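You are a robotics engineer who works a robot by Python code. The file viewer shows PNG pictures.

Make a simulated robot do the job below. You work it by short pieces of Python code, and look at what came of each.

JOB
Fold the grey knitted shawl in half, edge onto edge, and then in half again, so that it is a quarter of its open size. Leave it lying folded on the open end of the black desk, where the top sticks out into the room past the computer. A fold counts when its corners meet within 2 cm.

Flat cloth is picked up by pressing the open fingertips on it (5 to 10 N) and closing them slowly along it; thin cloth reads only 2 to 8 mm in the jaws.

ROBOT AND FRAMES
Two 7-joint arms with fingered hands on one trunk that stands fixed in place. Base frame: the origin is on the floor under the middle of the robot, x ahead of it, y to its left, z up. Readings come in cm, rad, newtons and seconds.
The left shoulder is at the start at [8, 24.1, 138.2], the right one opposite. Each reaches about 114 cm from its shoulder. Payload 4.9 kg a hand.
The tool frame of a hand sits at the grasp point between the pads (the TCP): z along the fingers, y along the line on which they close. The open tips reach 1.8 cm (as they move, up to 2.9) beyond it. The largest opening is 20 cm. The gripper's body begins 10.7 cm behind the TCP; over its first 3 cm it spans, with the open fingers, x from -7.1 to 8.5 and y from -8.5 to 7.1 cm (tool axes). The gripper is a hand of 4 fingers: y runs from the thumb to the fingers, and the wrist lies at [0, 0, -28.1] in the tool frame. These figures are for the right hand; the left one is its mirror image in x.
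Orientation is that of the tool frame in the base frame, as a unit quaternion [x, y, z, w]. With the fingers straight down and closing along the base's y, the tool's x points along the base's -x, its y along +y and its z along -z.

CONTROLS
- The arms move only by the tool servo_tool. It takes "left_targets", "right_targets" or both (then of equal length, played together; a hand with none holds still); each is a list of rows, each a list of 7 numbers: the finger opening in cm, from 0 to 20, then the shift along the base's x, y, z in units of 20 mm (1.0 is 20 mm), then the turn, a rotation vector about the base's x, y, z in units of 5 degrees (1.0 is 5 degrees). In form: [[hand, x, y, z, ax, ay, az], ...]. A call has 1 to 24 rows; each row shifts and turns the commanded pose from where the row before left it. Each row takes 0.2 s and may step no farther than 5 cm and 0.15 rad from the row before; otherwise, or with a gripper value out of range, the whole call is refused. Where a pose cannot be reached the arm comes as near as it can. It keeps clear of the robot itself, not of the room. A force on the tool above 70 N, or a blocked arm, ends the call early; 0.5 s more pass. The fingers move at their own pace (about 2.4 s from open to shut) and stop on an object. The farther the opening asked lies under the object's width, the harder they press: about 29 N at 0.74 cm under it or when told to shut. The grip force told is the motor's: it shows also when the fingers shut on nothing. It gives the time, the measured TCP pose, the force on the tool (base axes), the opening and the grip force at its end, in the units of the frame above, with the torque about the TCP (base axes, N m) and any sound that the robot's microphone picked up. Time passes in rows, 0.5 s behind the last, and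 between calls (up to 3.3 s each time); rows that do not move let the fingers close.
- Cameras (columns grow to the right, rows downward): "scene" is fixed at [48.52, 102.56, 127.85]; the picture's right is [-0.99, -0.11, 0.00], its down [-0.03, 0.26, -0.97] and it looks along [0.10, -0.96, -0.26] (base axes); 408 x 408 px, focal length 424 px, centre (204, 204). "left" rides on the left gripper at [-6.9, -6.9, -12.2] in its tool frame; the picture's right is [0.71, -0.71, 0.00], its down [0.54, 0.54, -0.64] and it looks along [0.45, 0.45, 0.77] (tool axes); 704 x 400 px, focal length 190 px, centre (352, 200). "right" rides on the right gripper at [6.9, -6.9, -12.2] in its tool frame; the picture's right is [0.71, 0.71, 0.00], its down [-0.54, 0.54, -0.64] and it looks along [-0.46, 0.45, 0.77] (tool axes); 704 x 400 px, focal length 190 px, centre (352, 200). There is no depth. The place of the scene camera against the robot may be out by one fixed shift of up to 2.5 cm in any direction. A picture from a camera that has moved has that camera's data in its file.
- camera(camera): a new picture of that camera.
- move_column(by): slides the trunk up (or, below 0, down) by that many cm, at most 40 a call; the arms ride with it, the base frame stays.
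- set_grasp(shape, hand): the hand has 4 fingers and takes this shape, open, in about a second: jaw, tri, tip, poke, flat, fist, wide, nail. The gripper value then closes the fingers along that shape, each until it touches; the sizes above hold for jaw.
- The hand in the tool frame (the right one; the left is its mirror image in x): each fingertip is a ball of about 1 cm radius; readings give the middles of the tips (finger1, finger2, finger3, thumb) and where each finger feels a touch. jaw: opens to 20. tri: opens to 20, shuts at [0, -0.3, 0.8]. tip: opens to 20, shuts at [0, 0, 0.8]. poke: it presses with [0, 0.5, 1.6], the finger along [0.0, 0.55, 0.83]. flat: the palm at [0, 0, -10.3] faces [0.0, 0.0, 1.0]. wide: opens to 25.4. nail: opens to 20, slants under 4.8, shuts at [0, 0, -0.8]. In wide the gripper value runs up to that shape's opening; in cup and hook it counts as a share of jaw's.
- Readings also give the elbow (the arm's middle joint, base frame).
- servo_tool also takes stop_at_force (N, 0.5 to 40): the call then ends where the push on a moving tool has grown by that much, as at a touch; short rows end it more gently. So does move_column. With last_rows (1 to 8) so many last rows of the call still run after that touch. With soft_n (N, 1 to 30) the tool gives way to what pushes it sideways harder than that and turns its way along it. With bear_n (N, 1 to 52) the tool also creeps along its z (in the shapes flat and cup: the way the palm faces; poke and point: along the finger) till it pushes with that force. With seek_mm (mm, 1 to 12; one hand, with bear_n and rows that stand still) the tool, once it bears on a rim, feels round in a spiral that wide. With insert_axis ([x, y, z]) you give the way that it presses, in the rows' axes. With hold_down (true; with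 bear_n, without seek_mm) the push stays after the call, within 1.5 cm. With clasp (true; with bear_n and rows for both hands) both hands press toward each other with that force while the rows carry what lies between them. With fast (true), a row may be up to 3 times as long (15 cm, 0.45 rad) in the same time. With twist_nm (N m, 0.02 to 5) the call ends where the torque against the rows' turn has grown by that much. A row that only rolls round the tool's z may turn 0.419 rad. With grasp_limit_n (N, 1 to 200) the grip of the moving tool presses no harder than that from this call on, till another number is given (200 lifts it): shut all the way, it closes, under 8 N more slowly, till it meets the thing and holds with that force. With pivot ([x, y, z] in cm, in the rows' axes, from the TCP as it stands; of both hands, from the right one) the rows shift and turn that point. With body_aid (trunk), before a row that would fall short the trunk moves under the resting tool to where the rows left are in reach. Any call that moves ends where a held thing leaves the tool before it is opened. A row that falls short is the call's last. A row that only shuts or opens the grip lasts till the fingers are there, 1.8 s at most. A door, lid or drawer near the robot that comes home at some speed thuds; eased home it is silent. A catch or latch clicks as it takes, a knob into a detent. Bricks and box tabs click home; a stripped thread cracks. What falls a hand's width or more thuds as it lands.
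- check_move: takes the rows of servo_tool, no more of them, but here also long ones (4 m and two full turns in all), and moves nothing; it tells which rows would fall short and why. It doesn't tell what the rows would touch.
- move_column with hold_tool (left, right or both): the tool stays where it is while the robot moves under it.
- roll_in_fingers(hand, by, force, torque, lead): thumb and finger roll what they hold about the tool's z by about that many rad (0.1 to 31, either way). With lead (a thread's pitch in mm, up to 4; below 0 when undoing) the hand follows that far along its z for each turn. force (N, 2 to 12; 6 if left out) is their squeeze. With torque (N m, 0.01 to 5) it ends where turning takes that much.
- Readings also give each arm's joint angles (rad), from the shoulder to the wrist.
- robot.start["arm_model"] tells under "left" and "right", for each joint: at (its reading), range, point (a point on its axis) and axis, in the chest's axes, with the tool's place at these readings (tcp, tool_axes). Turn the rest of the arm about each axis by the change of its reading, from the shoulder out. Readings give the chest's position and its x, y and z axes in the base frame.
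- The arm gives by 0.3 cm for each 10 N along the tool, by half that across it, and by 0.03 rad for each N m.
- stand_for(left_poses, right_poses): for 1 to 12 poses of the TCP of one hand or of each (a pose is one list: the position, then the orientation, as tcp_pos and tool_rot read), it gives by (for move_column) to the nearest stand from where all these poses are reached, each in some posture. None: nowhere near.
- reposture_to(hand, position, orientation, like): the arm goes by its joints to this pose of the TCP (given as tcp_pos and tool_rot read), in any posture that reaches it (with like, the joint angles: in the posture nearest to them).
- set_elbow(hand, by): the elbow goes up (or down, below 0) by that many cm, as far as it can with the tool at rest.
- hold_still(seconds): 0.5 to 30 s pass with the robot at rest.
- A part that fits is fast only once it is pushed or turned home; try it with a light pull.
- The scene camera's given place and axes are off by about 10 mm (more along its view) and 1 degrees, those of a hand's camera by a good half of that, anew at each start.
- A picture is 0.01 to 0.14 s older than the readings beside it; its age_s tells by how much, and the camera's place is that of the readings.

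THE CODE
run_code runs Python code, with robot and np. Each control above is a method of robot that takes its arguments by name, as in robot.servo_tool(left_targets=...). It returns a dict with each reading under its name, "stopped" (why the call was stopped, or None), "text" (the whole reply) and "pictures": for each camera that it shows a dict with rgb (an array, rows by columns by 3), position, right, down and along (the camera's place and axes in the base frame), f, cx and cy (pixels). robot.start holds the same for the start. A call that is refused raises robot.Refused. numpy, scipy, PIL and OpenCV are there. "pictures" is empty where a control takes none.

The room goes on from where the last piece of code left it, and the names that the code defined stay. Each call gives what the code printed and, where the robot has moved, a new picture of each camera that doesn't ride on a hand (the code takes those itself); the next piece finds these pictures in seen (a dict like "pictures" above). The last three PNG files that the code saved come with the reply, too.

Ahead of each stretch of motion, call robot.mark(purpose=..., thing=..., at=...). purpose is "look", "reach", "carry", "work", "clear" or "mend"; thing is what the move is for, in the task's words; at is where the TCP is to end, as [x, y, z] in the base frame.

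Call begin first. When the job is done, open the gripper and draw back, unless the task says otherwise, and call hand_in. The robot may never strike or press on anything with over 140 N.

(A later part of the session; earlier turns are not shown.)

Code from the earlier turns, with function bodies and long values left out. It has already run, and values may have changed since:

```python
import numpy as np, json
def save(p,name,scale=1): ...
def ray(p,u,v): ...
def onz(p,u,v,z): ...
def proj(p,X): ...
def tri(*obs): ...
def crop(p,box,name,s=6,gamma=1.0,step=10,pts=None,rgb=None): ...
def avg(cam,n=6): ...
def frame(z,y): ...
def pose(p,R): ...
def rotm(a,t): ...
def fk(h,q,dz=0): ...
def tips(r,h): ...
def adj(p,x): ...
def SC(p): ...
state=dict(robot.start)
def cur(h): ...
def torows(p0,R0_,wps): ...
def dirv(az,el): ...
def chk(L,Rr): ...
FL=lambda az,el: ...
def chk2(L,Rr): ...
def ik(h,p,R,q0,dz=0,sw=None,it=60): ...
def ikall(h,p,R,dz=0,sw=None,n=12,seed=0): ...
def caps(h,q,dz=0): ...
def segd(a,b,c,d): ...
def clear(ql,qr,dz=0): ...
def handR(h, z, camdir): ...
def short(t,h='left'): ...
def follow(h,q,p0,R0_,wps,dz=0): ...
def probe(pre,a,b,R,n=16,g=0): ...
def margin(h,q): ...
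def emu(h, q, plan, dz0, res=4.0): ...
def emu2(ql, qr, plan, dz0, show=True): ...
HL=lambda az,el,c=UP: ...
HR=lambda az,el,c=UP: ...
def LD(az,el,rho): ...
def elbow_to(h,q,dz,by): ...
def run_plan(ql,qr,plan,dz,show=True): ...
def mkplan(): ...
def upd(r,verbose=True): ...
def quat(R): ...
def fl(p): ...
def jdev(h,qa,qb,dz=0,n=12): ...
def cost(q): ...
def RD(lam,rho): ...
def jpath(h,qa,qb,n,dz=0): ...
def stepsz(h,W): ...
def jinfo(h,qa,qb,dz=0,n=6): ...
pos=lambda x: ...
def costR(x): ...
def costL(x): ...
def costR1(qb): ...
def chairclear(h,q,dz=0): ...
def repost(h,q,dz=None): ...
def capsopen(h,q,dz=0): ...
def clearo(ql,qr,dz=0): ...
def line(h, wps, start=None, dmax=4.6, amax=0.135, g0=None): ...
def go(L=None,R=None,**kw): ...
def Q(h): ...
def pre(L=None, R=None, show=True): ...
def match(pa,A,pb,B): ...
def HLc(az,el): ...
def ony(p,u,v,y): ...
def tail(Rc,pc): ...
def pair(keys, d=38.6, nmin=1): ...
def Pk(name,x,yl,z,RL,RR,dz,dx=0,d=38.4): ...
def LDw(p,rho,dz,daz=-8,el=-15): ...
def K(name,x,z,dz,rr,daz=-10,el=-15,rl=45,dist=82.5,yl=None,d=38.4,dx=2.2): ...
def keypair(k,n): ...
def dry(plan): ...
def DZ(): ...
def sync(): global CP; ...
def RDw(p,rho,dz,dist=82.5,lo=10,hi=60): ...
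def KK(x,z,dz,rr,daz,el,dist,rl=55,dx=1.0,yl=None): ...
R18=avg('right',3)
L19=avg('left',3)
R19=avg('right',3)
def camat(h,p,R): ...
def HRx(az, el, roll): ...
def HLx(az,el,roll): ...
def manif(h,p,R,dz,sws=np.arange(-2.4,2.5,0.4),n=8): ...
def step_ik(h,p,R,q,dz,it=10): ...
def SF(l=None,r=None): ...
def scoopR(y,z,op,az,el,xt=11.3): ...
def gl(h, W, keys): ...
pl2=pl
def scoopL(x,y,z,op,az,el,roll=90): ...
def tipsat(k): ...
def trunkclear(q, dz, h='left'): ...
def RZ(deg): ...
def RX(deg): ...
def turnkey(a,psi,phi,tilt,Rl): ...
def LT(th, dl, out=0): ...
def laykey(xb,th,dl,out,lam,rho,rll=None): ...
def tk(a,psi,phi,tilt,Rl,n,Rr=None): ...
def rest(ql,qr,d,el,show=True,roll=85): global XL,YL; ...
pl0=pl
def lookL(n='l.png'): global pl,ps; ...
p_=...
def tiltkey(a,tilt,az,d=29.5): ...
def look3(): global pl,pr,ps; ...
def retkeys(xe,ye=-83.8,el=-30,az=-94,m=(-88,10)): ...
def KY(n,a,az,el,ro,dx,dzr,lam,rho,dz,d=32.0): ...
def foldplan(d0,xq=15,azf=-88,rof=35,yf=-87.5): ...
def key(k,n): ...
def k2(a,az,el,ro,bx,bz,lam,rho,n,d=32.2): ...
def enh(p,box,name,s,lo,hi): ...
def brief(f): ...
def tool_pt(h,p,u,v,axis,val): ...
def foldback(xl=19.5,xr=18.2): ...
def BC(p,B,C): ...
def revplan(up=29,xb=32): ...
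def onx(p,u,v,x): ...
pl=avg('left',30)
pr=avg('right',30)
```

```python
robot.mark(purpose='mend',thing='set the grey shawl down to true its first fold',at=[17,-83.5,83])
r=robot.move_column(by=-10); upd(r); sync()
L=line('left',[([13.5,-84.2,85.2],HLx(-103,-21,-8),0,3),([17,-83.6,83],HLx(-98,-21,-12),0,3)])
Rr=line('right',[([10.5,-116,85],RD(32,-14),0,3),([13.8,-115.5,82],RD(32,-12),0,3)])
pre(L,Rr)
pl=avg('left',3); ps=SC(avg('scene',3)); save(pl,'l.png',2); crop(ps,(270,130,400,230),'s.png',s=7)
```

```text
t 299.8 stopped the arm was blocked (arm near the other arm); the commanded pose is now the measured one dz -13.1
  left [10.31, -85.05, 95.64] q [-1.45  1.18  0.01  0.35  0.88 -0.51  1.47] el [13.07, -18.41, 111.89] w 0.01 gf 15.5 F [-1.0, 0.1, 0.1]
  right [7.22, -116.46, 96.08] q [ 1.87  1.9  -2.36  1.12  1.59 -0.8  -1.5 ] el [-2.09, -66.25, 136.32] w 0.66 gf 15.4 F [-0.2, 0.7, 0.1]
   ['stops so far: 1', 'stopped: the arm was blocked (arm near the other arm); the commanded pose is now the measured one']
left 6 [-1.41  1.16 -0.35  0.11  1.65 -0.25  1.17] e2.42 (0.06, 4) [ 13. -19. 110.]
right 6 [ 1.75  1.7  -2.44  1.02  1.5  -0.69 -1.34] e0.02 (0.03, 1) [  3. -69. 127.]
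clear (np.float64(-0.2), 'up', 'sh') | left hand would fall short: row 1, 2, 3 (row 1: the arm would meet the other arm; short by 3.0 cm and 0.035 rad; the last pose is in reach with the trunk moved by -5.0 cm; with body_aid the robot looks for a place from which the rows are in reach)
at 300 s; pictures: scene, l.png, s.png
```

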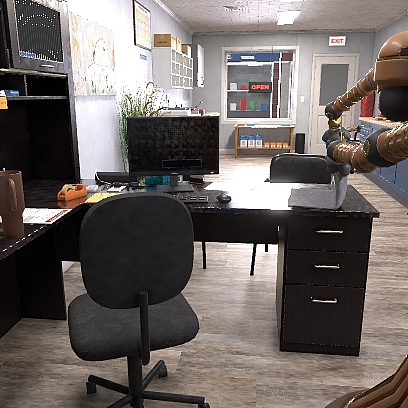

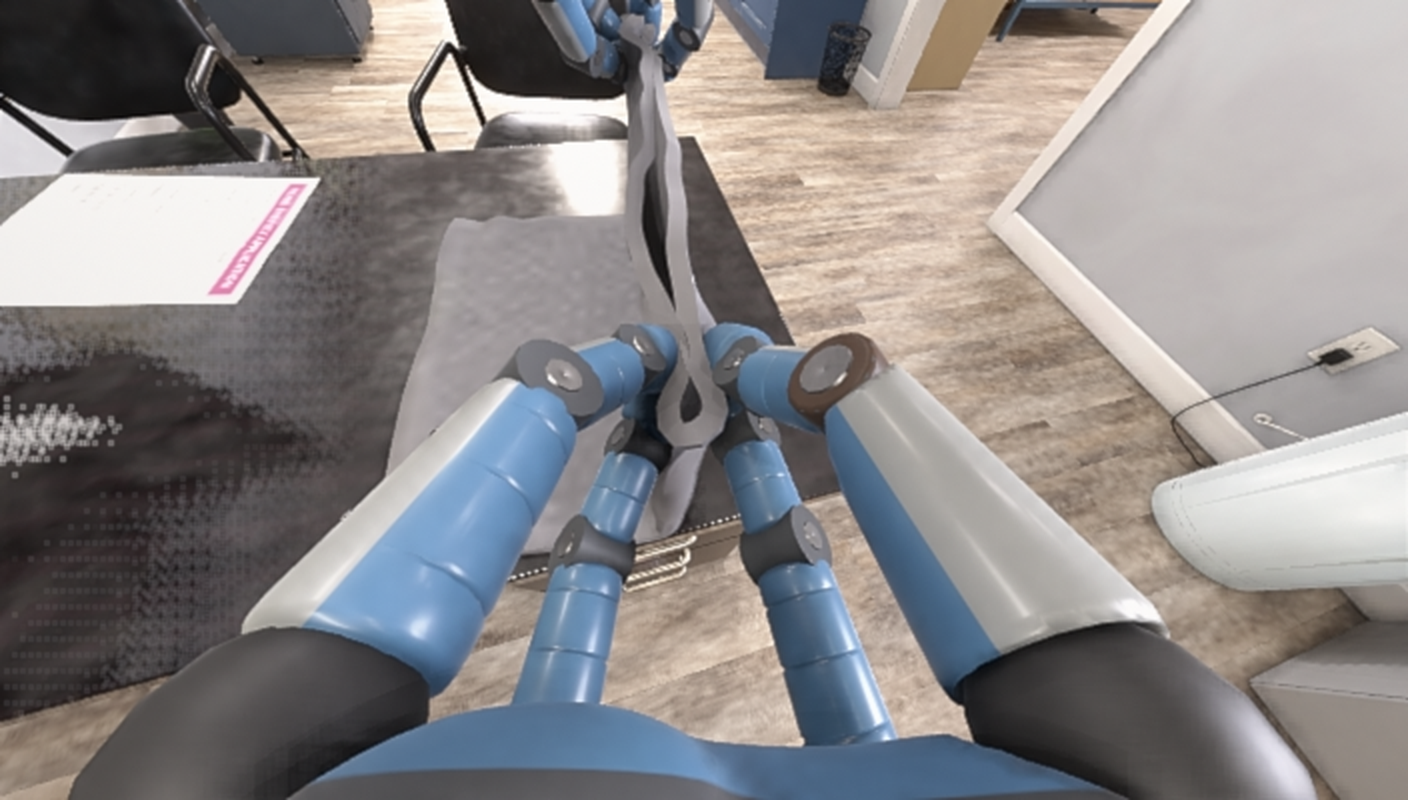

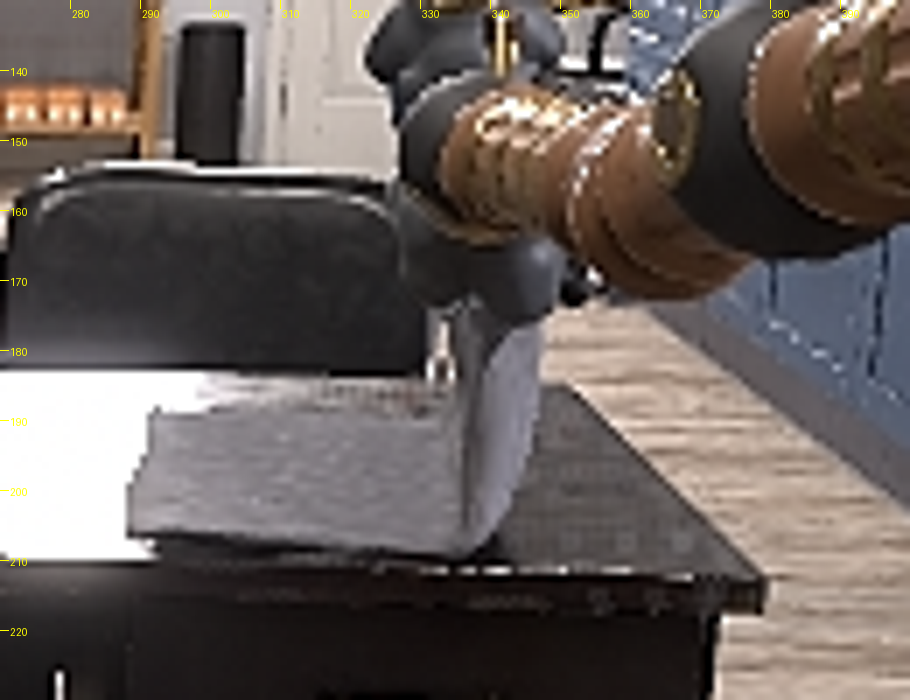

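```python
sync()
L=line('left',[([11.5,-82.3,93.5],HLx(-103,-21,-7),0,3)])
Rr=line('right',[([8.5,-113.8,93.5],RD(32,-15),0,3)])
ql,qr=pre(L,Rr)
print(clear(Q('left'),Q('right'),DZ()), clear(ql,qr,DZ()))
```

```text
left 3 [-1.44  0.98 -0.05  0.71  0.62 -0.58  1.86] e0.02 (0.42, 1) [ 13. -15. 103.]
right 3 [ 1.83  1.94 -2.48  1.23  1.6  -0.72 -1.38] e0.03 (0.03, 1) [ -1. -67. 138.]
clear (np.float64(5.4), 'up', 'sh') | every row is in reach
(np.float64(1.6), 'up', 'sh') (np.float64(9.6), 'fo', 'sh')
at 303 s; pictures: scene
```

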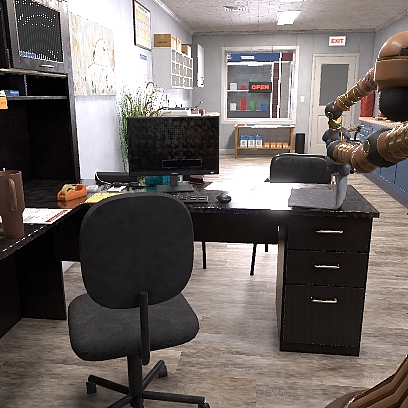

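```python
go(L,Rr)
r=robot.move_column(by=-7.5); upd(r); sync()
L=line('left',[([14.5,-82.3,84.5],HLx(-100,-21,-10),0,2),([17.5,-82.3,82.5],HLx(-97,-21,-13),0,3)])
Rr=line('right',[([11.3,-113.8,84.3],RD(32,-14),0,2),([14,-113.8,82],RD(32,-12),0,3)])
pre(L,Rr)
pl=avg('left',3); ps=SC(avg('scene',3)); save(pl,'l.png',2); crop(ps,(270,130,400,230),'s.png',s=7)
```

```text
t 304.9 stopped None dz -12.9
  left [11.38, -82.23, 93.39] q [-1.44  0.97 -0.04  0.72  0.62 -0.58  1.84] el [13.08, -14.8, 103.0] w 0.01 gf 15.5 F [-0.1, -1.6, 0.0]
  right [8.44, -114.03, 93.46] q [ 1.87  1.91 -2.4   1.23  1.52 -0.76 -1.36] el [-2.31, -66.37, 137.15] w 0.66 gf 15.4 F [0.3, 2.2, -1.0]
   ["left joints allow a turn about the tool's z of: [6.283, -1.92]", "right joints allow a turn about the tool's z of: [4.363, -1.571]", 'stops so far: 1']
t 306.3 stopped None dz -20.6
  left [11.5, -82.25, 86.04] q [-1.43  0.97 -0.07  0.72  0.63 -0.58  1.86] el [13.11, -14.63, 95.61] w 0.01 gf 15.2 F [0.0, -0.7, -1.0]
  right [8.38, -113.95, 86.02] q [ 1.87  1.92 -2.41  1.23  1.54 -0.76 -1.37] el [-1.74, -66.11, 129.81] w 0.66 gf 14.9 F [0.5, 1.9, -1.2]
   ['stops so far: 1']
left 5 [-1.41  0.98 -0.02  0.62  0.59 -0.48  1.96] e0.03 (0.44, 1) [ 14. -15.  95.]
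right 5 [ 1.79  1.86 -2.43  1.19  1.54 -0.72 -1.3 ] e0.03 (0.03, 1) [  1. -68. 127.]
clear (np.float64(10.2), 'fo', 'sh') | every row is in reach
at 307 s; pictures: scene, l.png, s.png
```

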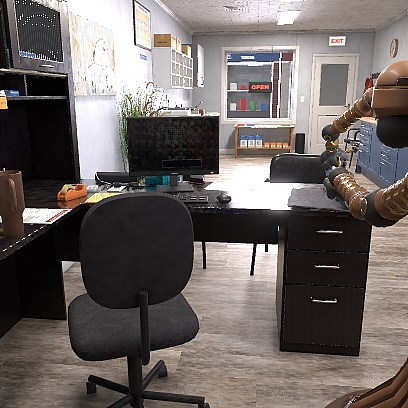

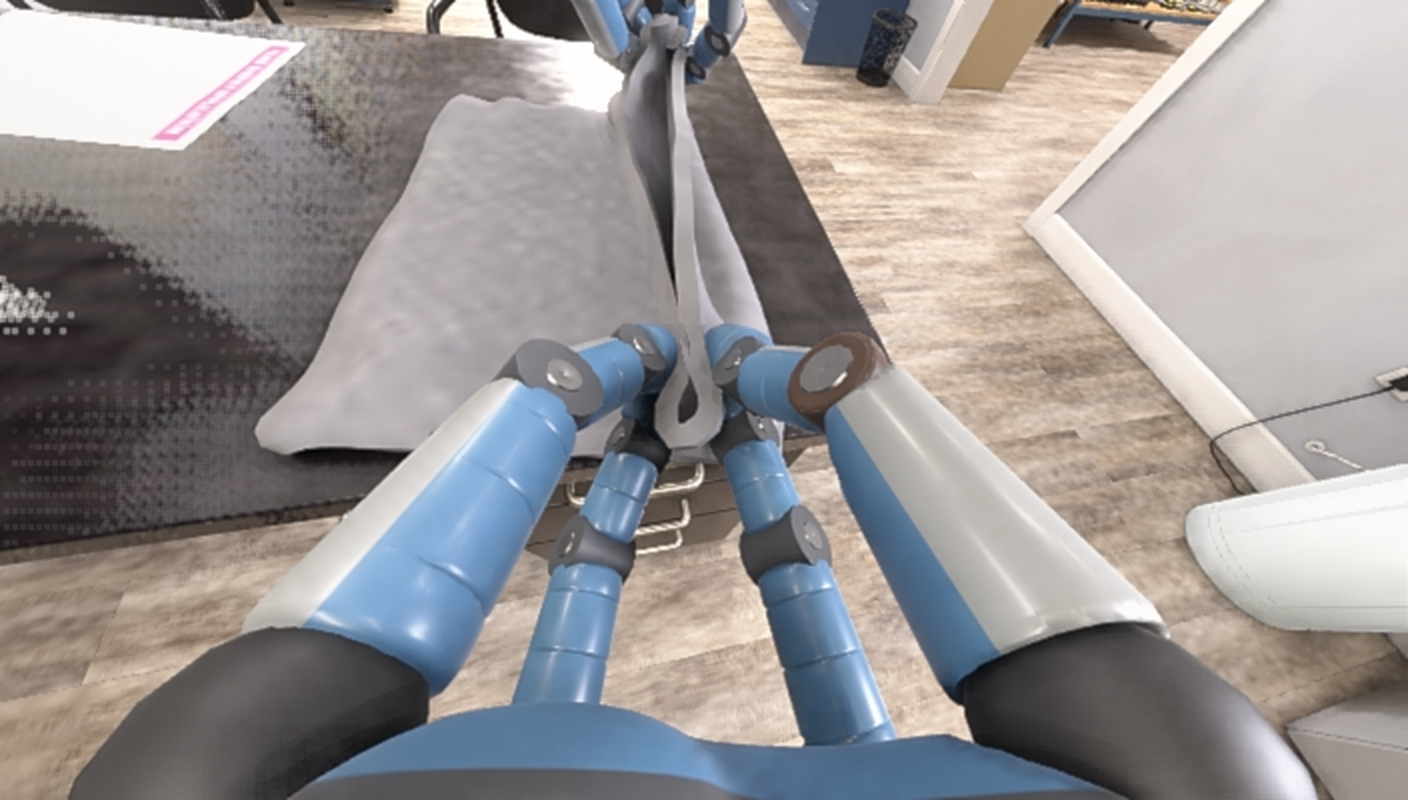

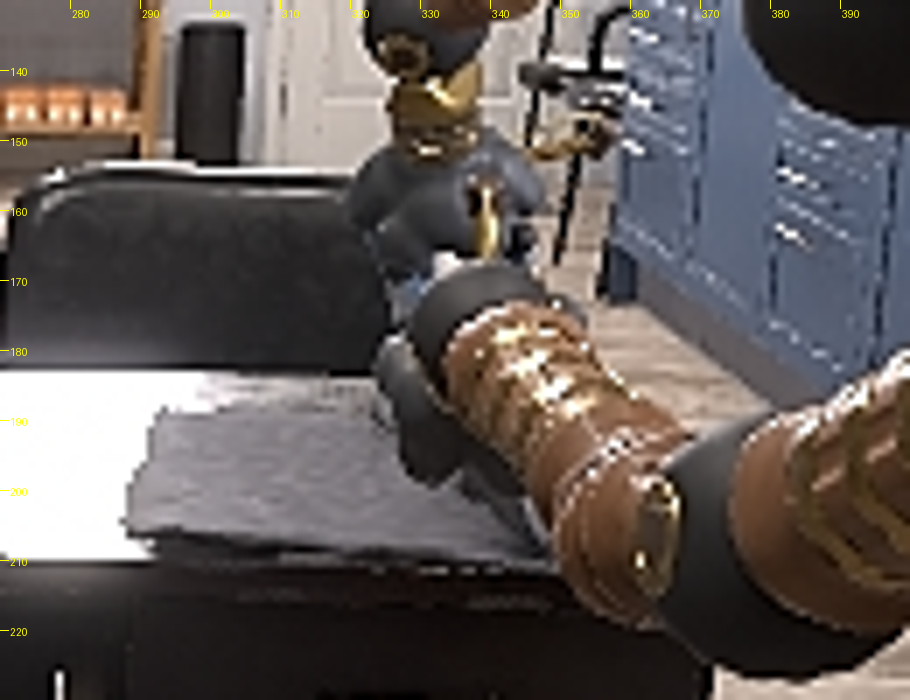

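```python
L2_=L+[(L[-1][0]+[0,0.1,0.25*i],L[-1][1],6.0) for i in range(1,5)]
R2_=Rr+[(Rr[-1][0]+[0,0,0.3*i],Rr[-1][1],6.0) for i in range(1,5)]
print(len(L[0]))
go(L2_,R2_)
pl=avg('left',4); pr=avg('right',4); save(pl,'l.png',2); save(pr,'r.png',2)
```

```text
3
t 309.9 stopped None dz -20.5
  left [17.67, -82.25, 83.35] q [-1.41  0.98 -0.    0.65  0.57 -0.49  1.97] el [14.24, -14.77, 95.95] w 6.06 gf 0.0 F [0.4, 0.6, -0.1]
  right [14.27, -113.83, 83.21] q [ 1.8   1.86 -2.39  1.19  1.53 -0.76 -1.32] el [0.56, -67.13, 127.29] w 5.99 gf 0.0 F [0.1, 0.3, -0.3]
   ["left joints allow a turn about the tool's z of: [6.283, -1.92]", "right joints allow a turn about the tool's z of: [4.363, -1.571]", 'stops so far: 1']
at 310 s; pictures: scene, l.png, r.png
```

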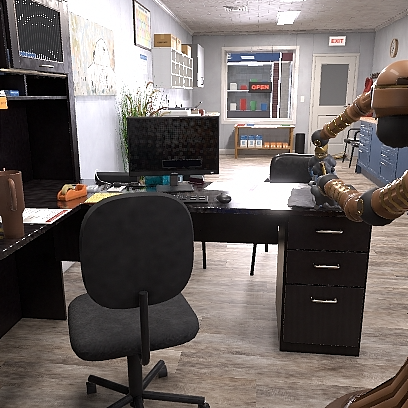

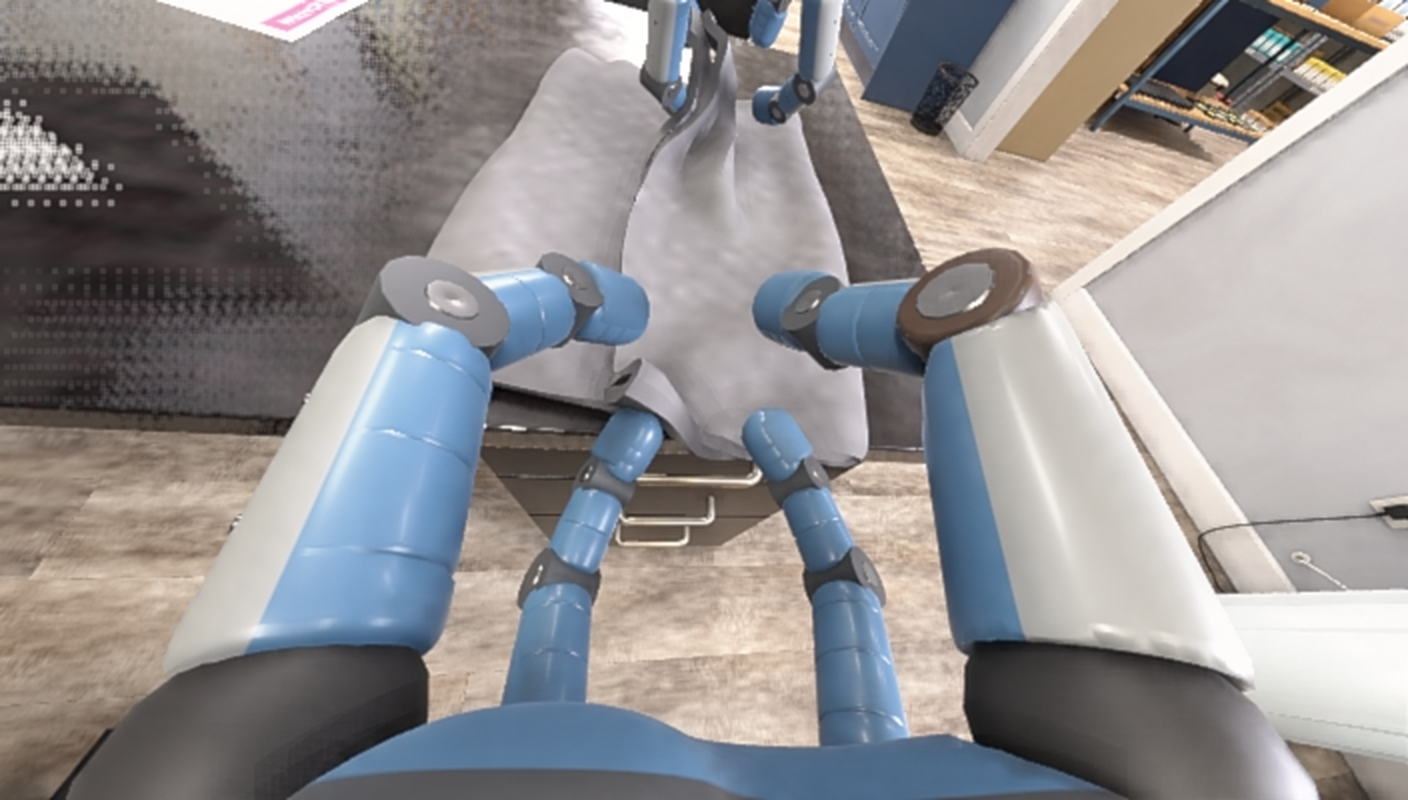

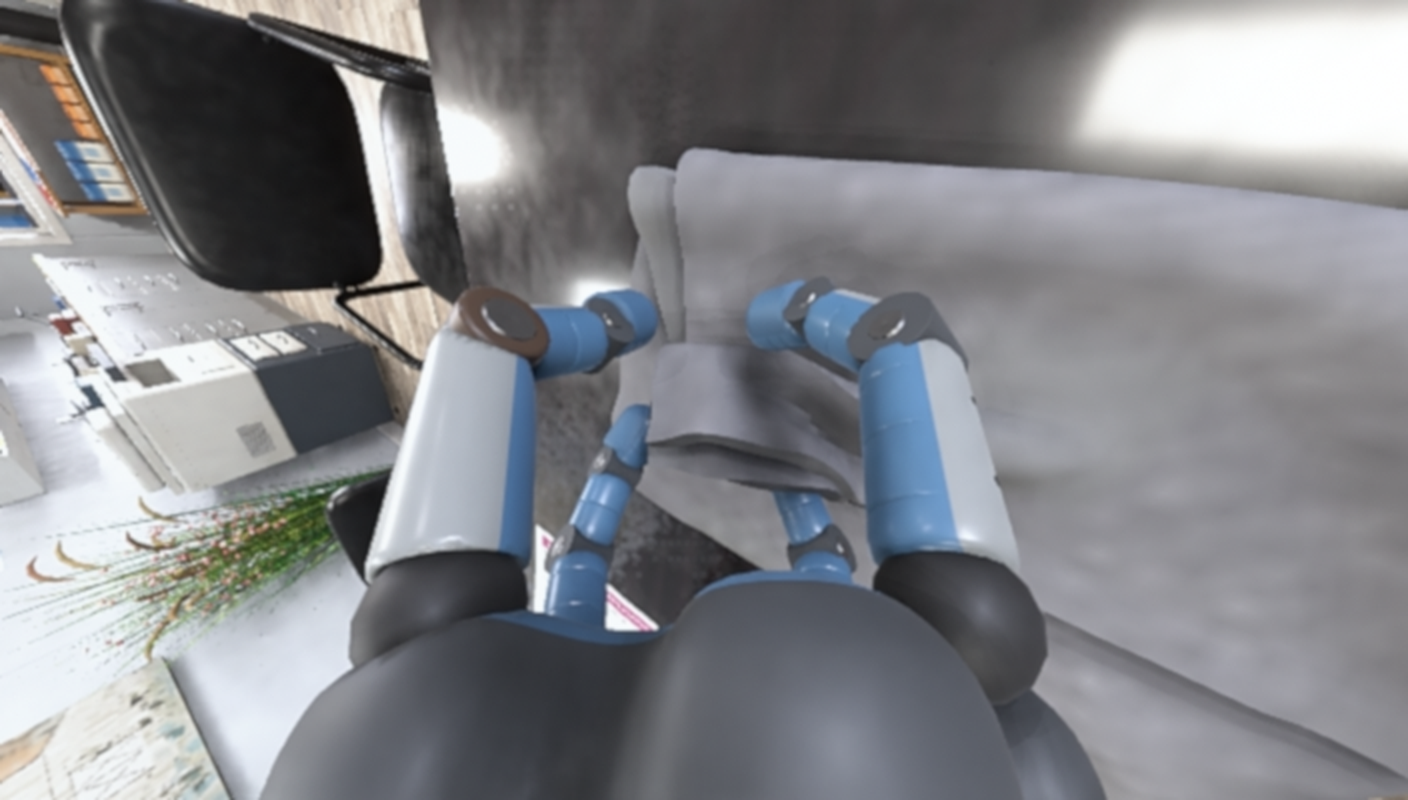

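```python
pr=avg('right',16); pl=avg('left',16)
enh(pr,(295,140,445,270),'a.png',8,20,200)
enh(pl,(305,0,425,125),'b.png',8,20,220)
enh(pl,(285,150,385,245),'c.png',10,20,220)
print(tips(state,'right'),pr['position'],pl['position'])
```

```text
[[  10.96 -111.89   81.74]
 [  16.59 -111.78   80.46]
 [  17.25 -116.65   83.45]
 [  11.72 -116.65   84.55]] [   6.78 -107.34   95.5 ] [ 20.9  -74.62  96.52]
at 310 s; pictures: a.png, b.png, c.png
```

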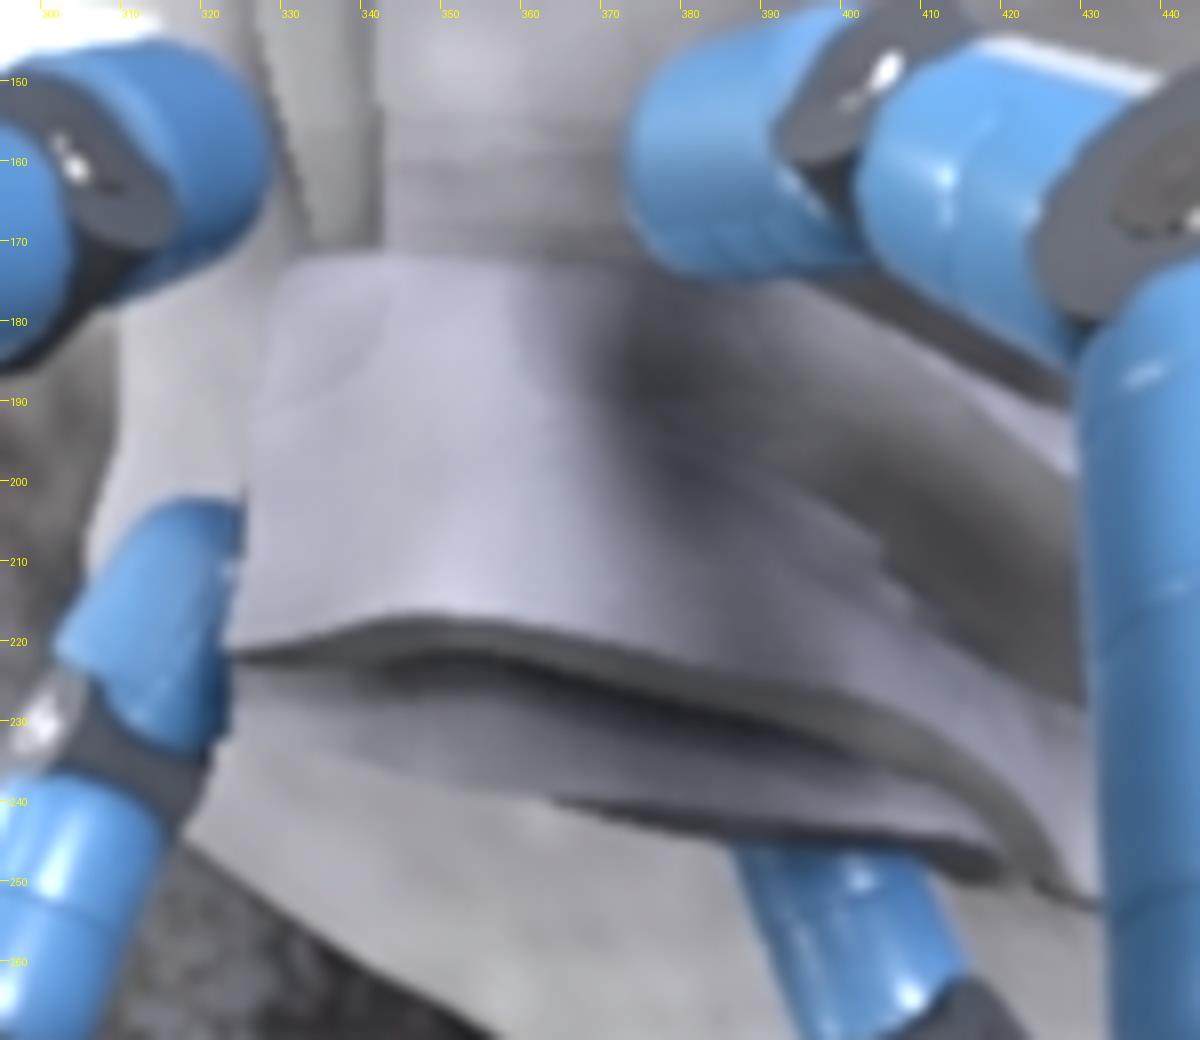

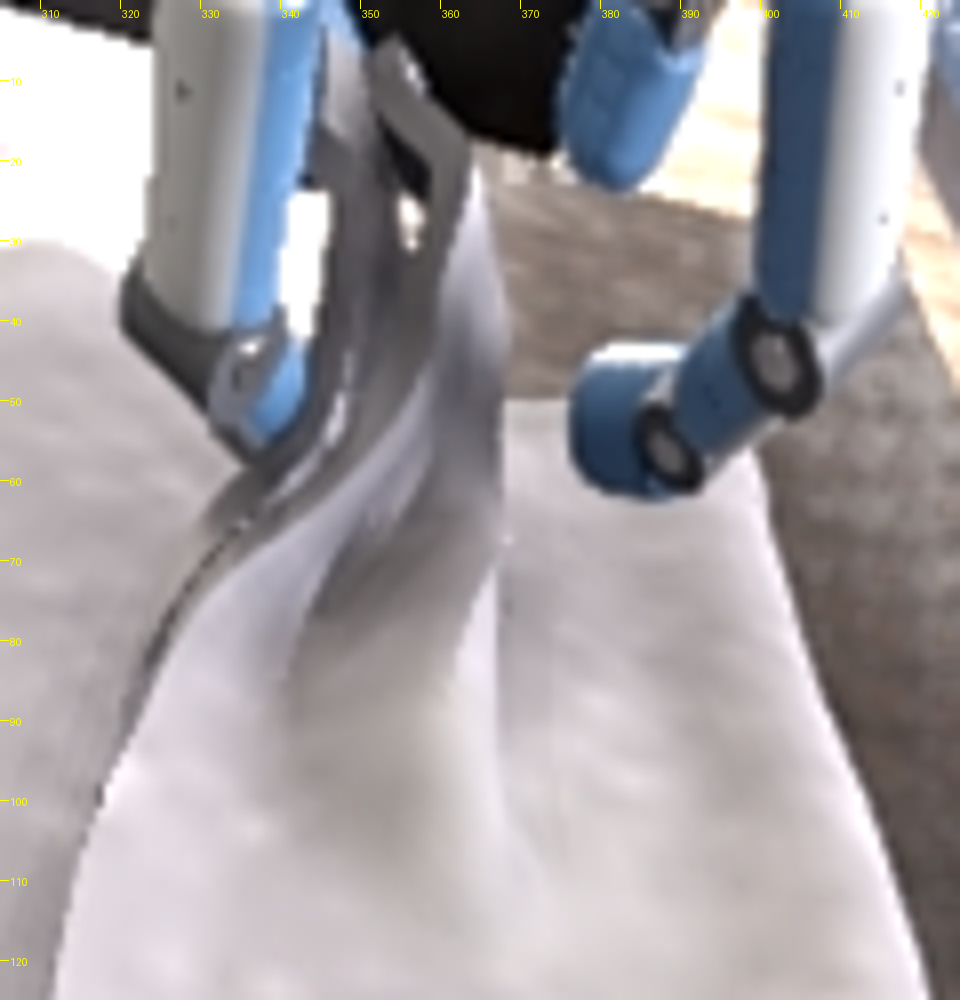

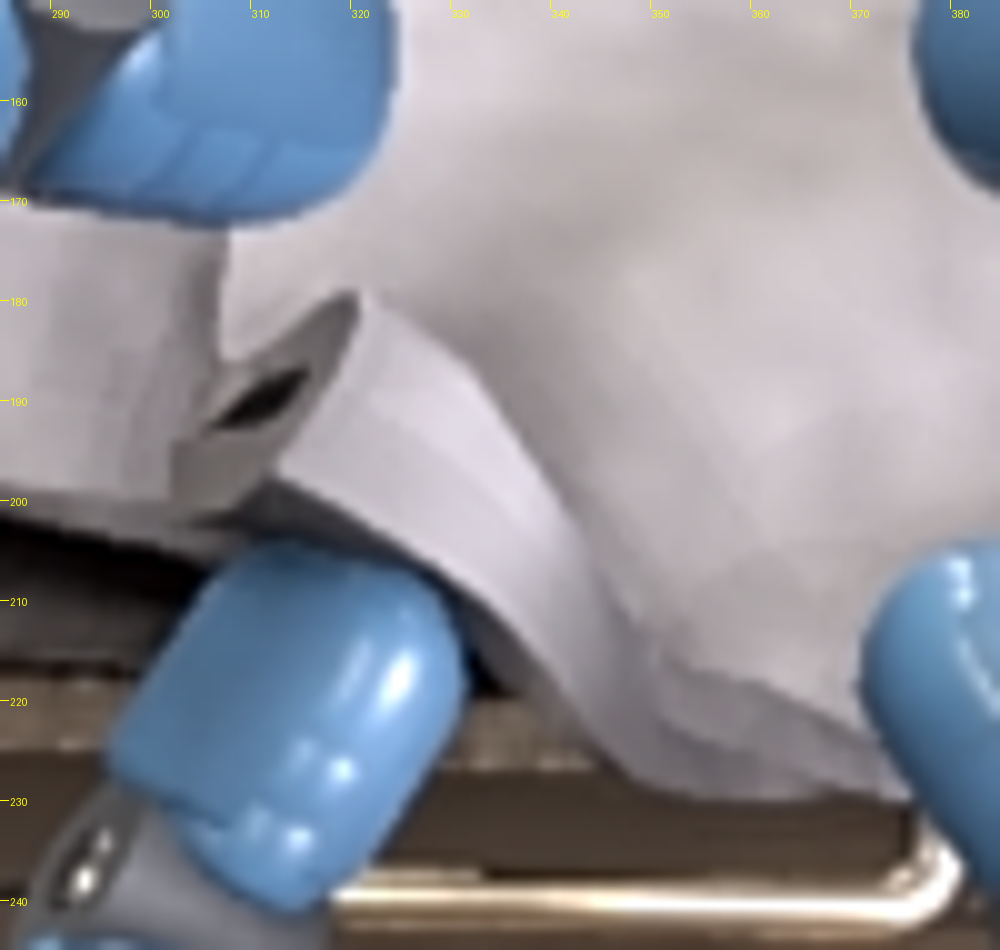

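```python
print('upper corner',tri((pr,323,222),(pl,353.5,4)))
print('lower corner',tri((pr,322,232),(pl,347,3)))
for u in [(323,222),(345,217),(375,221),(400,227),(420,240),(427,250),(328,178),(326,200)]:
    o=np.array(pr['position']); d=ray(pr,*u)
    print(u,[np.round(o+d*(x-o[0])/d[0],1).tolist() for x in (14,15,16)])
for u in [(353.5,4),(362,19),(360,42),(368,45),(347,3),(346,20),(346,45),(338,62),(328,80)]:
    print(u,[np.round(ony(pl,*u,y),1).tolist() for y in (-110,-114,-118)])
```

```text
upper corner (array([  16.7, -115.3,   85.2]), [0.21, 0.21])
lower corner (array([  17.7, -115.3,   85.2]), [0.14, 0.14])
(323, 222) [[14.0, -113.2, 87.8], [15.0, -114.0, 86.7], [16.0, -114.8, 85.6]]
(345, 217) [[14.0, -112.4, 86.4], [15.0, -113.1, 85.2], [16.0, -113.8, 83.9]]
(375, 221) [[14.0, -110.6, 85.5], [15.0, -111.1, 84.1], [16.0, -111.5, 82.8]]
(400, 227) [[14.0, -109.0, 85.1], [15.0, -109.3, 83.6], [16.0, -109.5, 82.2]]
(420, 240) [[14.0, -107.6, 85.5], [15.0, -107.6, 84.1], [16.0, -107.7, 82.7]]
(427, 250) [[14.0, -107.1, 86.1], [15.0, -107.0, 84.8], [16.0, -107.0, 83.5]]
(328, 178) [[14.0, -117.1, 82.1], [15.0, -118.4, 80.3], [16.0, -119.8, 78.4]]
(326, 200) [[14.0, -114.7, 85.5], [15.0, -115.7, 84.1], [16.0, -116.7, 82.7]]
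(353.5, 4) [[17.3, -110.0, 86.8], [16.9, -114.0, 85.7], [16.5, -118.0, 84.6]]
(362, 19) [[15.8, -110.0, 85.6], [15.2, -114.0, 84.3], [14.6, -118.0, 83.1]]
(360, 42) [[15.4, -110.0, 82.9], [14.8, -114.0, 81.3], [14.1, -118.0, 79.8]]
(368, 45) [[14.1, -110.0, 82.8], [13.3, -114.0, 81.2], [12.5, -118.0, 79.6]]
(347, 3) [[18.2, -110.0, 86.8], [17.9, -114.0, 85.6], [17.6, -118.0, 84.5]]
(346, 20) [[18.0, -110.0, 85.0], [17.7, -114.0, 83.7], [17.4, -118.0, 82.4]]
(346, 45) [[17.4, -110.0, 82.1], [17.0, -114.0, 80.4], [16.7, -118.0, 78.8]]
(338, 62) [[18.3, -110.0, 79.4], [18.0, -114.0, 77.5], [17.7, -118.0, 75.6]]
(328, 80) [[19.6, -110.0, 76.2], [19.5, -114.0, 73.9], [19.3, -118.0, 71.6]]
at 310 s; pictures: none, as the robot has not moved
```

```python
save(pl0,'a.png',2); save(pl2,'b.png',2); save(p_,'c.png',2)
for p in (pl0,pl2,p_): print(np.round(p['position'],1),np.round(p['right'],2),np.round(p['down'],2),np.round(p['along'],2))
```

```text
[ 20.8 -72.3 125.3] [-0.11  0.25 -0.96] [0.72 0.69 0.1 ] [ 0.68 -0.68 -0.25]
[ 30.  -64.9  83.8] [-0.03  0.09 -1.  ] [0.47 0.88 0.07] [ 0.88 -0.47 -0.07]
[ 20.7 -71.6 125.1] [-0.1   0.25 -0.96] [0.72 0.68 0.1 ] [ 0.68 -0.69 -0.25]
at 310 s; pictures: a.png, b.png, c.png
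```

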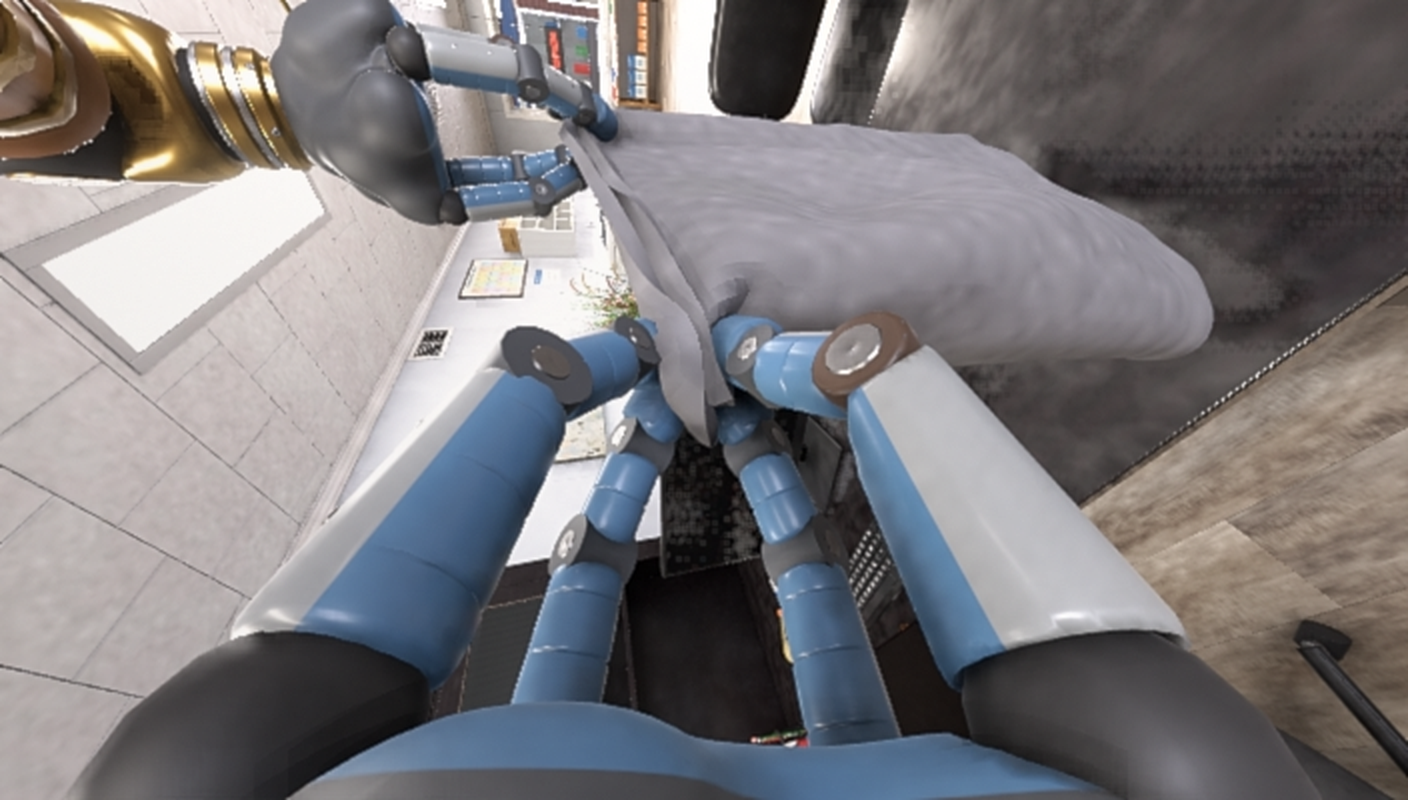

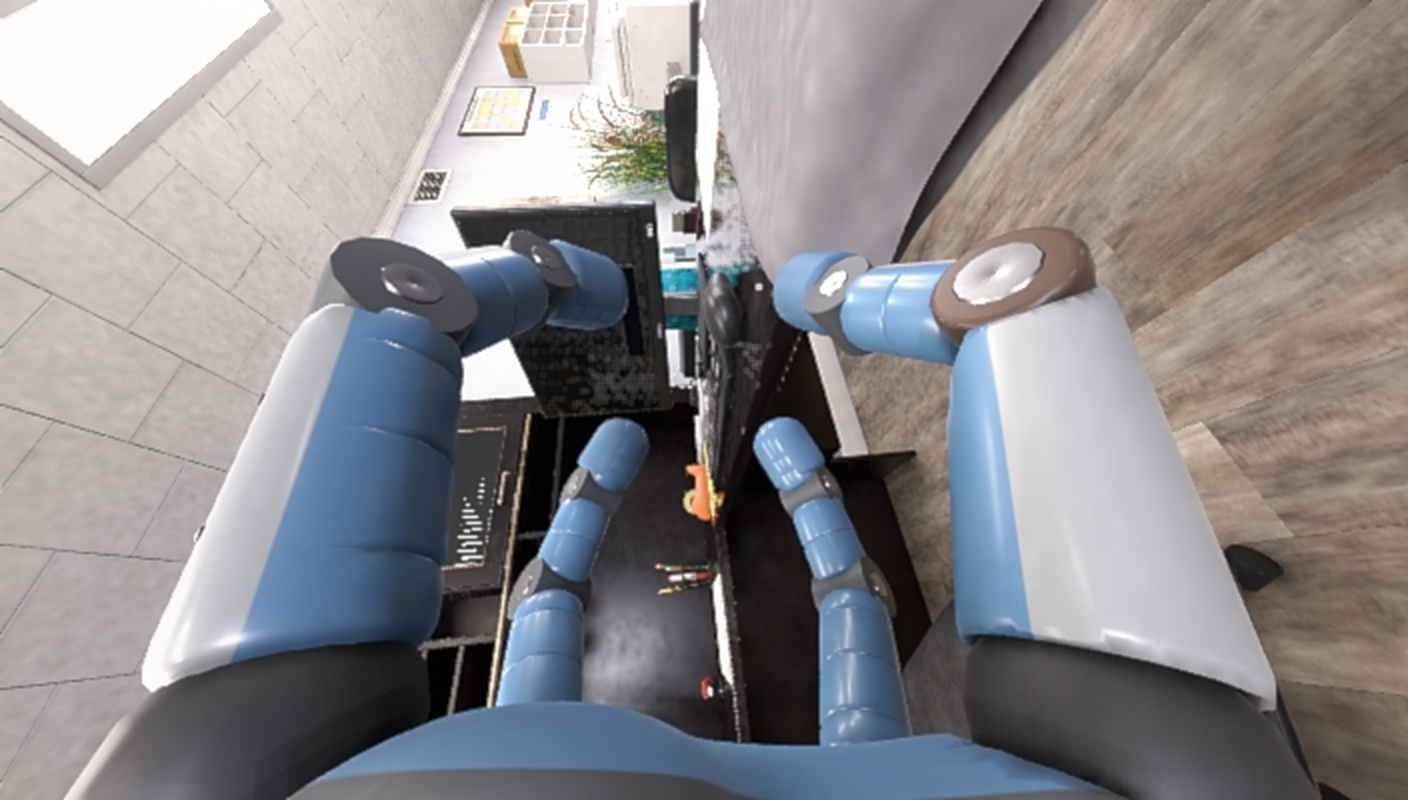

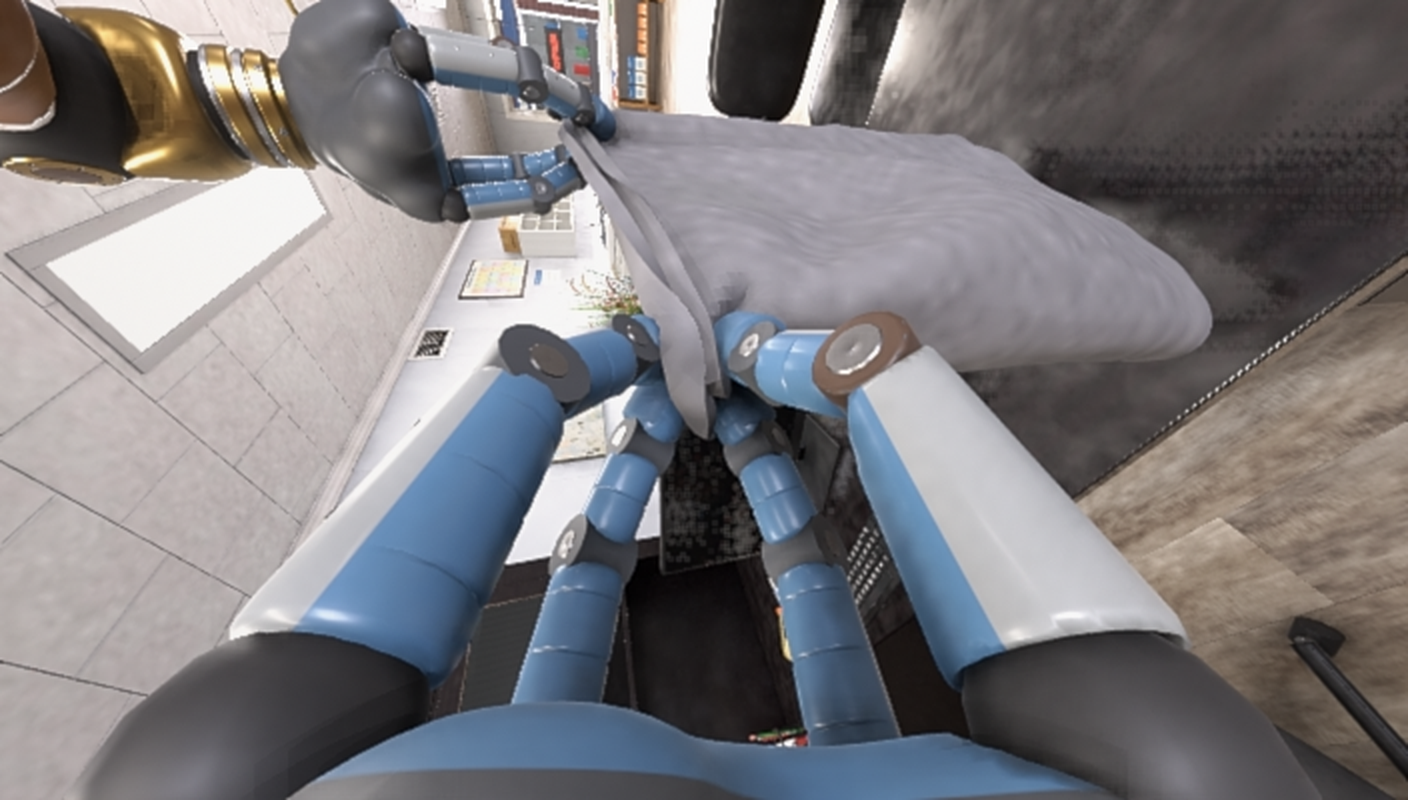

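```python
sync()
pin=np.array([14.8,-114.3,81.9])
for lam,rho in [(44,0),(50,0),(50,5),(54,0)]:
    R=RD(lam,rho); tcp=pin-0.85*R[:,2]
    Rr=line('right',[(tcp+[0,0,0.3],RD((32+lam)/2+3,(rho-12)/2),4.5,2),(tcp,R,3,2)])
    print(lam,rho,np.round(tcp,2)); pre(None,Rr)
print([ (np.round(w[0],1),w[2]) for w in Rr])
```

```text
44 0 [  14.8  -113.71   82.51]
left 4 [-1.41  0.98 -0.    0.65  0.57 -0.49  1.97] e0.00 (0.46, 1) [ 14. -15.  95.]
right 4 [ 1.84  1.93 -2.54  1.38  1.05 -0.44 -0.65] e0.19 (0.03, 1) [ -1. -67. 129.]
clear (np.float64(10.6), 'up', 'sh') | every row is in reach
50 0 [  14.8  -113.65   82.45]
left 4 [-1.41  0.98 -0.    0.65  0.57 -0.49  1.97] e0.00 (0.46, 1) [ 14. -15.  95.]
right 4 [ 1.84  1.91 -2.54  1.43  0.74 -0.52 -0.36] e0.84 (0.03, 1) [ -1. -67. 129.]
clear (np.float64(10.6), 'cam', 'fo') | every row is in reach
50 5 [  14.75 -113.65   82.44]
left 4 [-1.41  0.98 -0.    0.65  0.57 -0.49  1.97] e0.00 (0.46, 1) [ 14. -15.  95.]
right 4 [ 1.84  1.91 -2.54  1.42  0.74 -0.48 -0.3 ] e1.97 (0.03, 1) [ -1. -67. 128.]
clear (np.float64(10.6), 'up', 'sh') | every row is in reach
54 0 [  14.8  -113.61   82.4 ]
left 4 [-1.41  0.98 -0.    0.65  0.57 -0.49  1.97] e0.00 (0.46, 1) [ 14. -15.  95.]
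right 4 [ 1.84  1.89 -2.54  1.46  0.58 -0.59 -0.22] e1.19 (0.03, 1) [ -1. -67. 128.]
clear (np.float64(9.0), 'cam', 'fo') | every row is in reach
[(array([  14.5, -113.7,   83. ]), 4.5), (array([  14.8, -113.6,   82.7]), 4.5), (array([  14.8, -113.6,   82.5]), 3), (array([  14.8, -113.6,   82.4]), 3)]
at 310 s; pictures: scene
```

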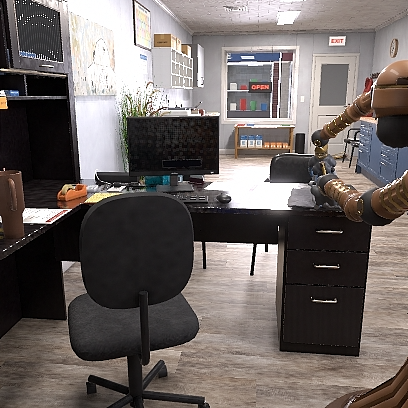

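```python
R=RD(50,0); tcp=pin-0.85*R[:,2]
robot.mark(purpose='reach',thing='corner pair of the grey shawl',at=[round(float(v),1) for v in tcp])
Rr=line('right',[(tcp+[0,0,0.3],RD(42,-6),4.5,2),(tcp,R,3.5,3)])
go(None,Rr)
pr=avg('right',10); pl=avg('left',10)
enh(pr,(285,130,455,280),'a.png',7,20,200)
enh(pl,(305,0,425,125),'b.png',8,20,220)
print(tips(state,'right'))
```

```text
t 311.4 stopped None dz -20.5
  left [17.54, -82.24, 83.29] q [-1.41  0.98 -0.    0.64  0.57 -0.49  1.97] el [14.25, -14.62, 95.77] w 6.06 gf 0.2 F [0.6, 0.4, -0.2]
  right [14.66, -113.78, 82.22] q [ 1.87  1.9  -2.51  1.45  0.67 -0.52 -0.32] el [-2.77, -66.32, 128.88] w 3.47 gf 0.0 F [0.0, -0.4, -0.1]
   ["right joints allow a turn about the tool's z of: [3.316, -2.618]", 'stops so far: 1']
[[  12.77 -113.15   80.22]
 [  16.57 -113.17   80.31]
 [  16.54 -115.62   83.17]
 [  12.78 -115.68   83.25]]
at 311 s; pictures: scene, a.png, b.png
```

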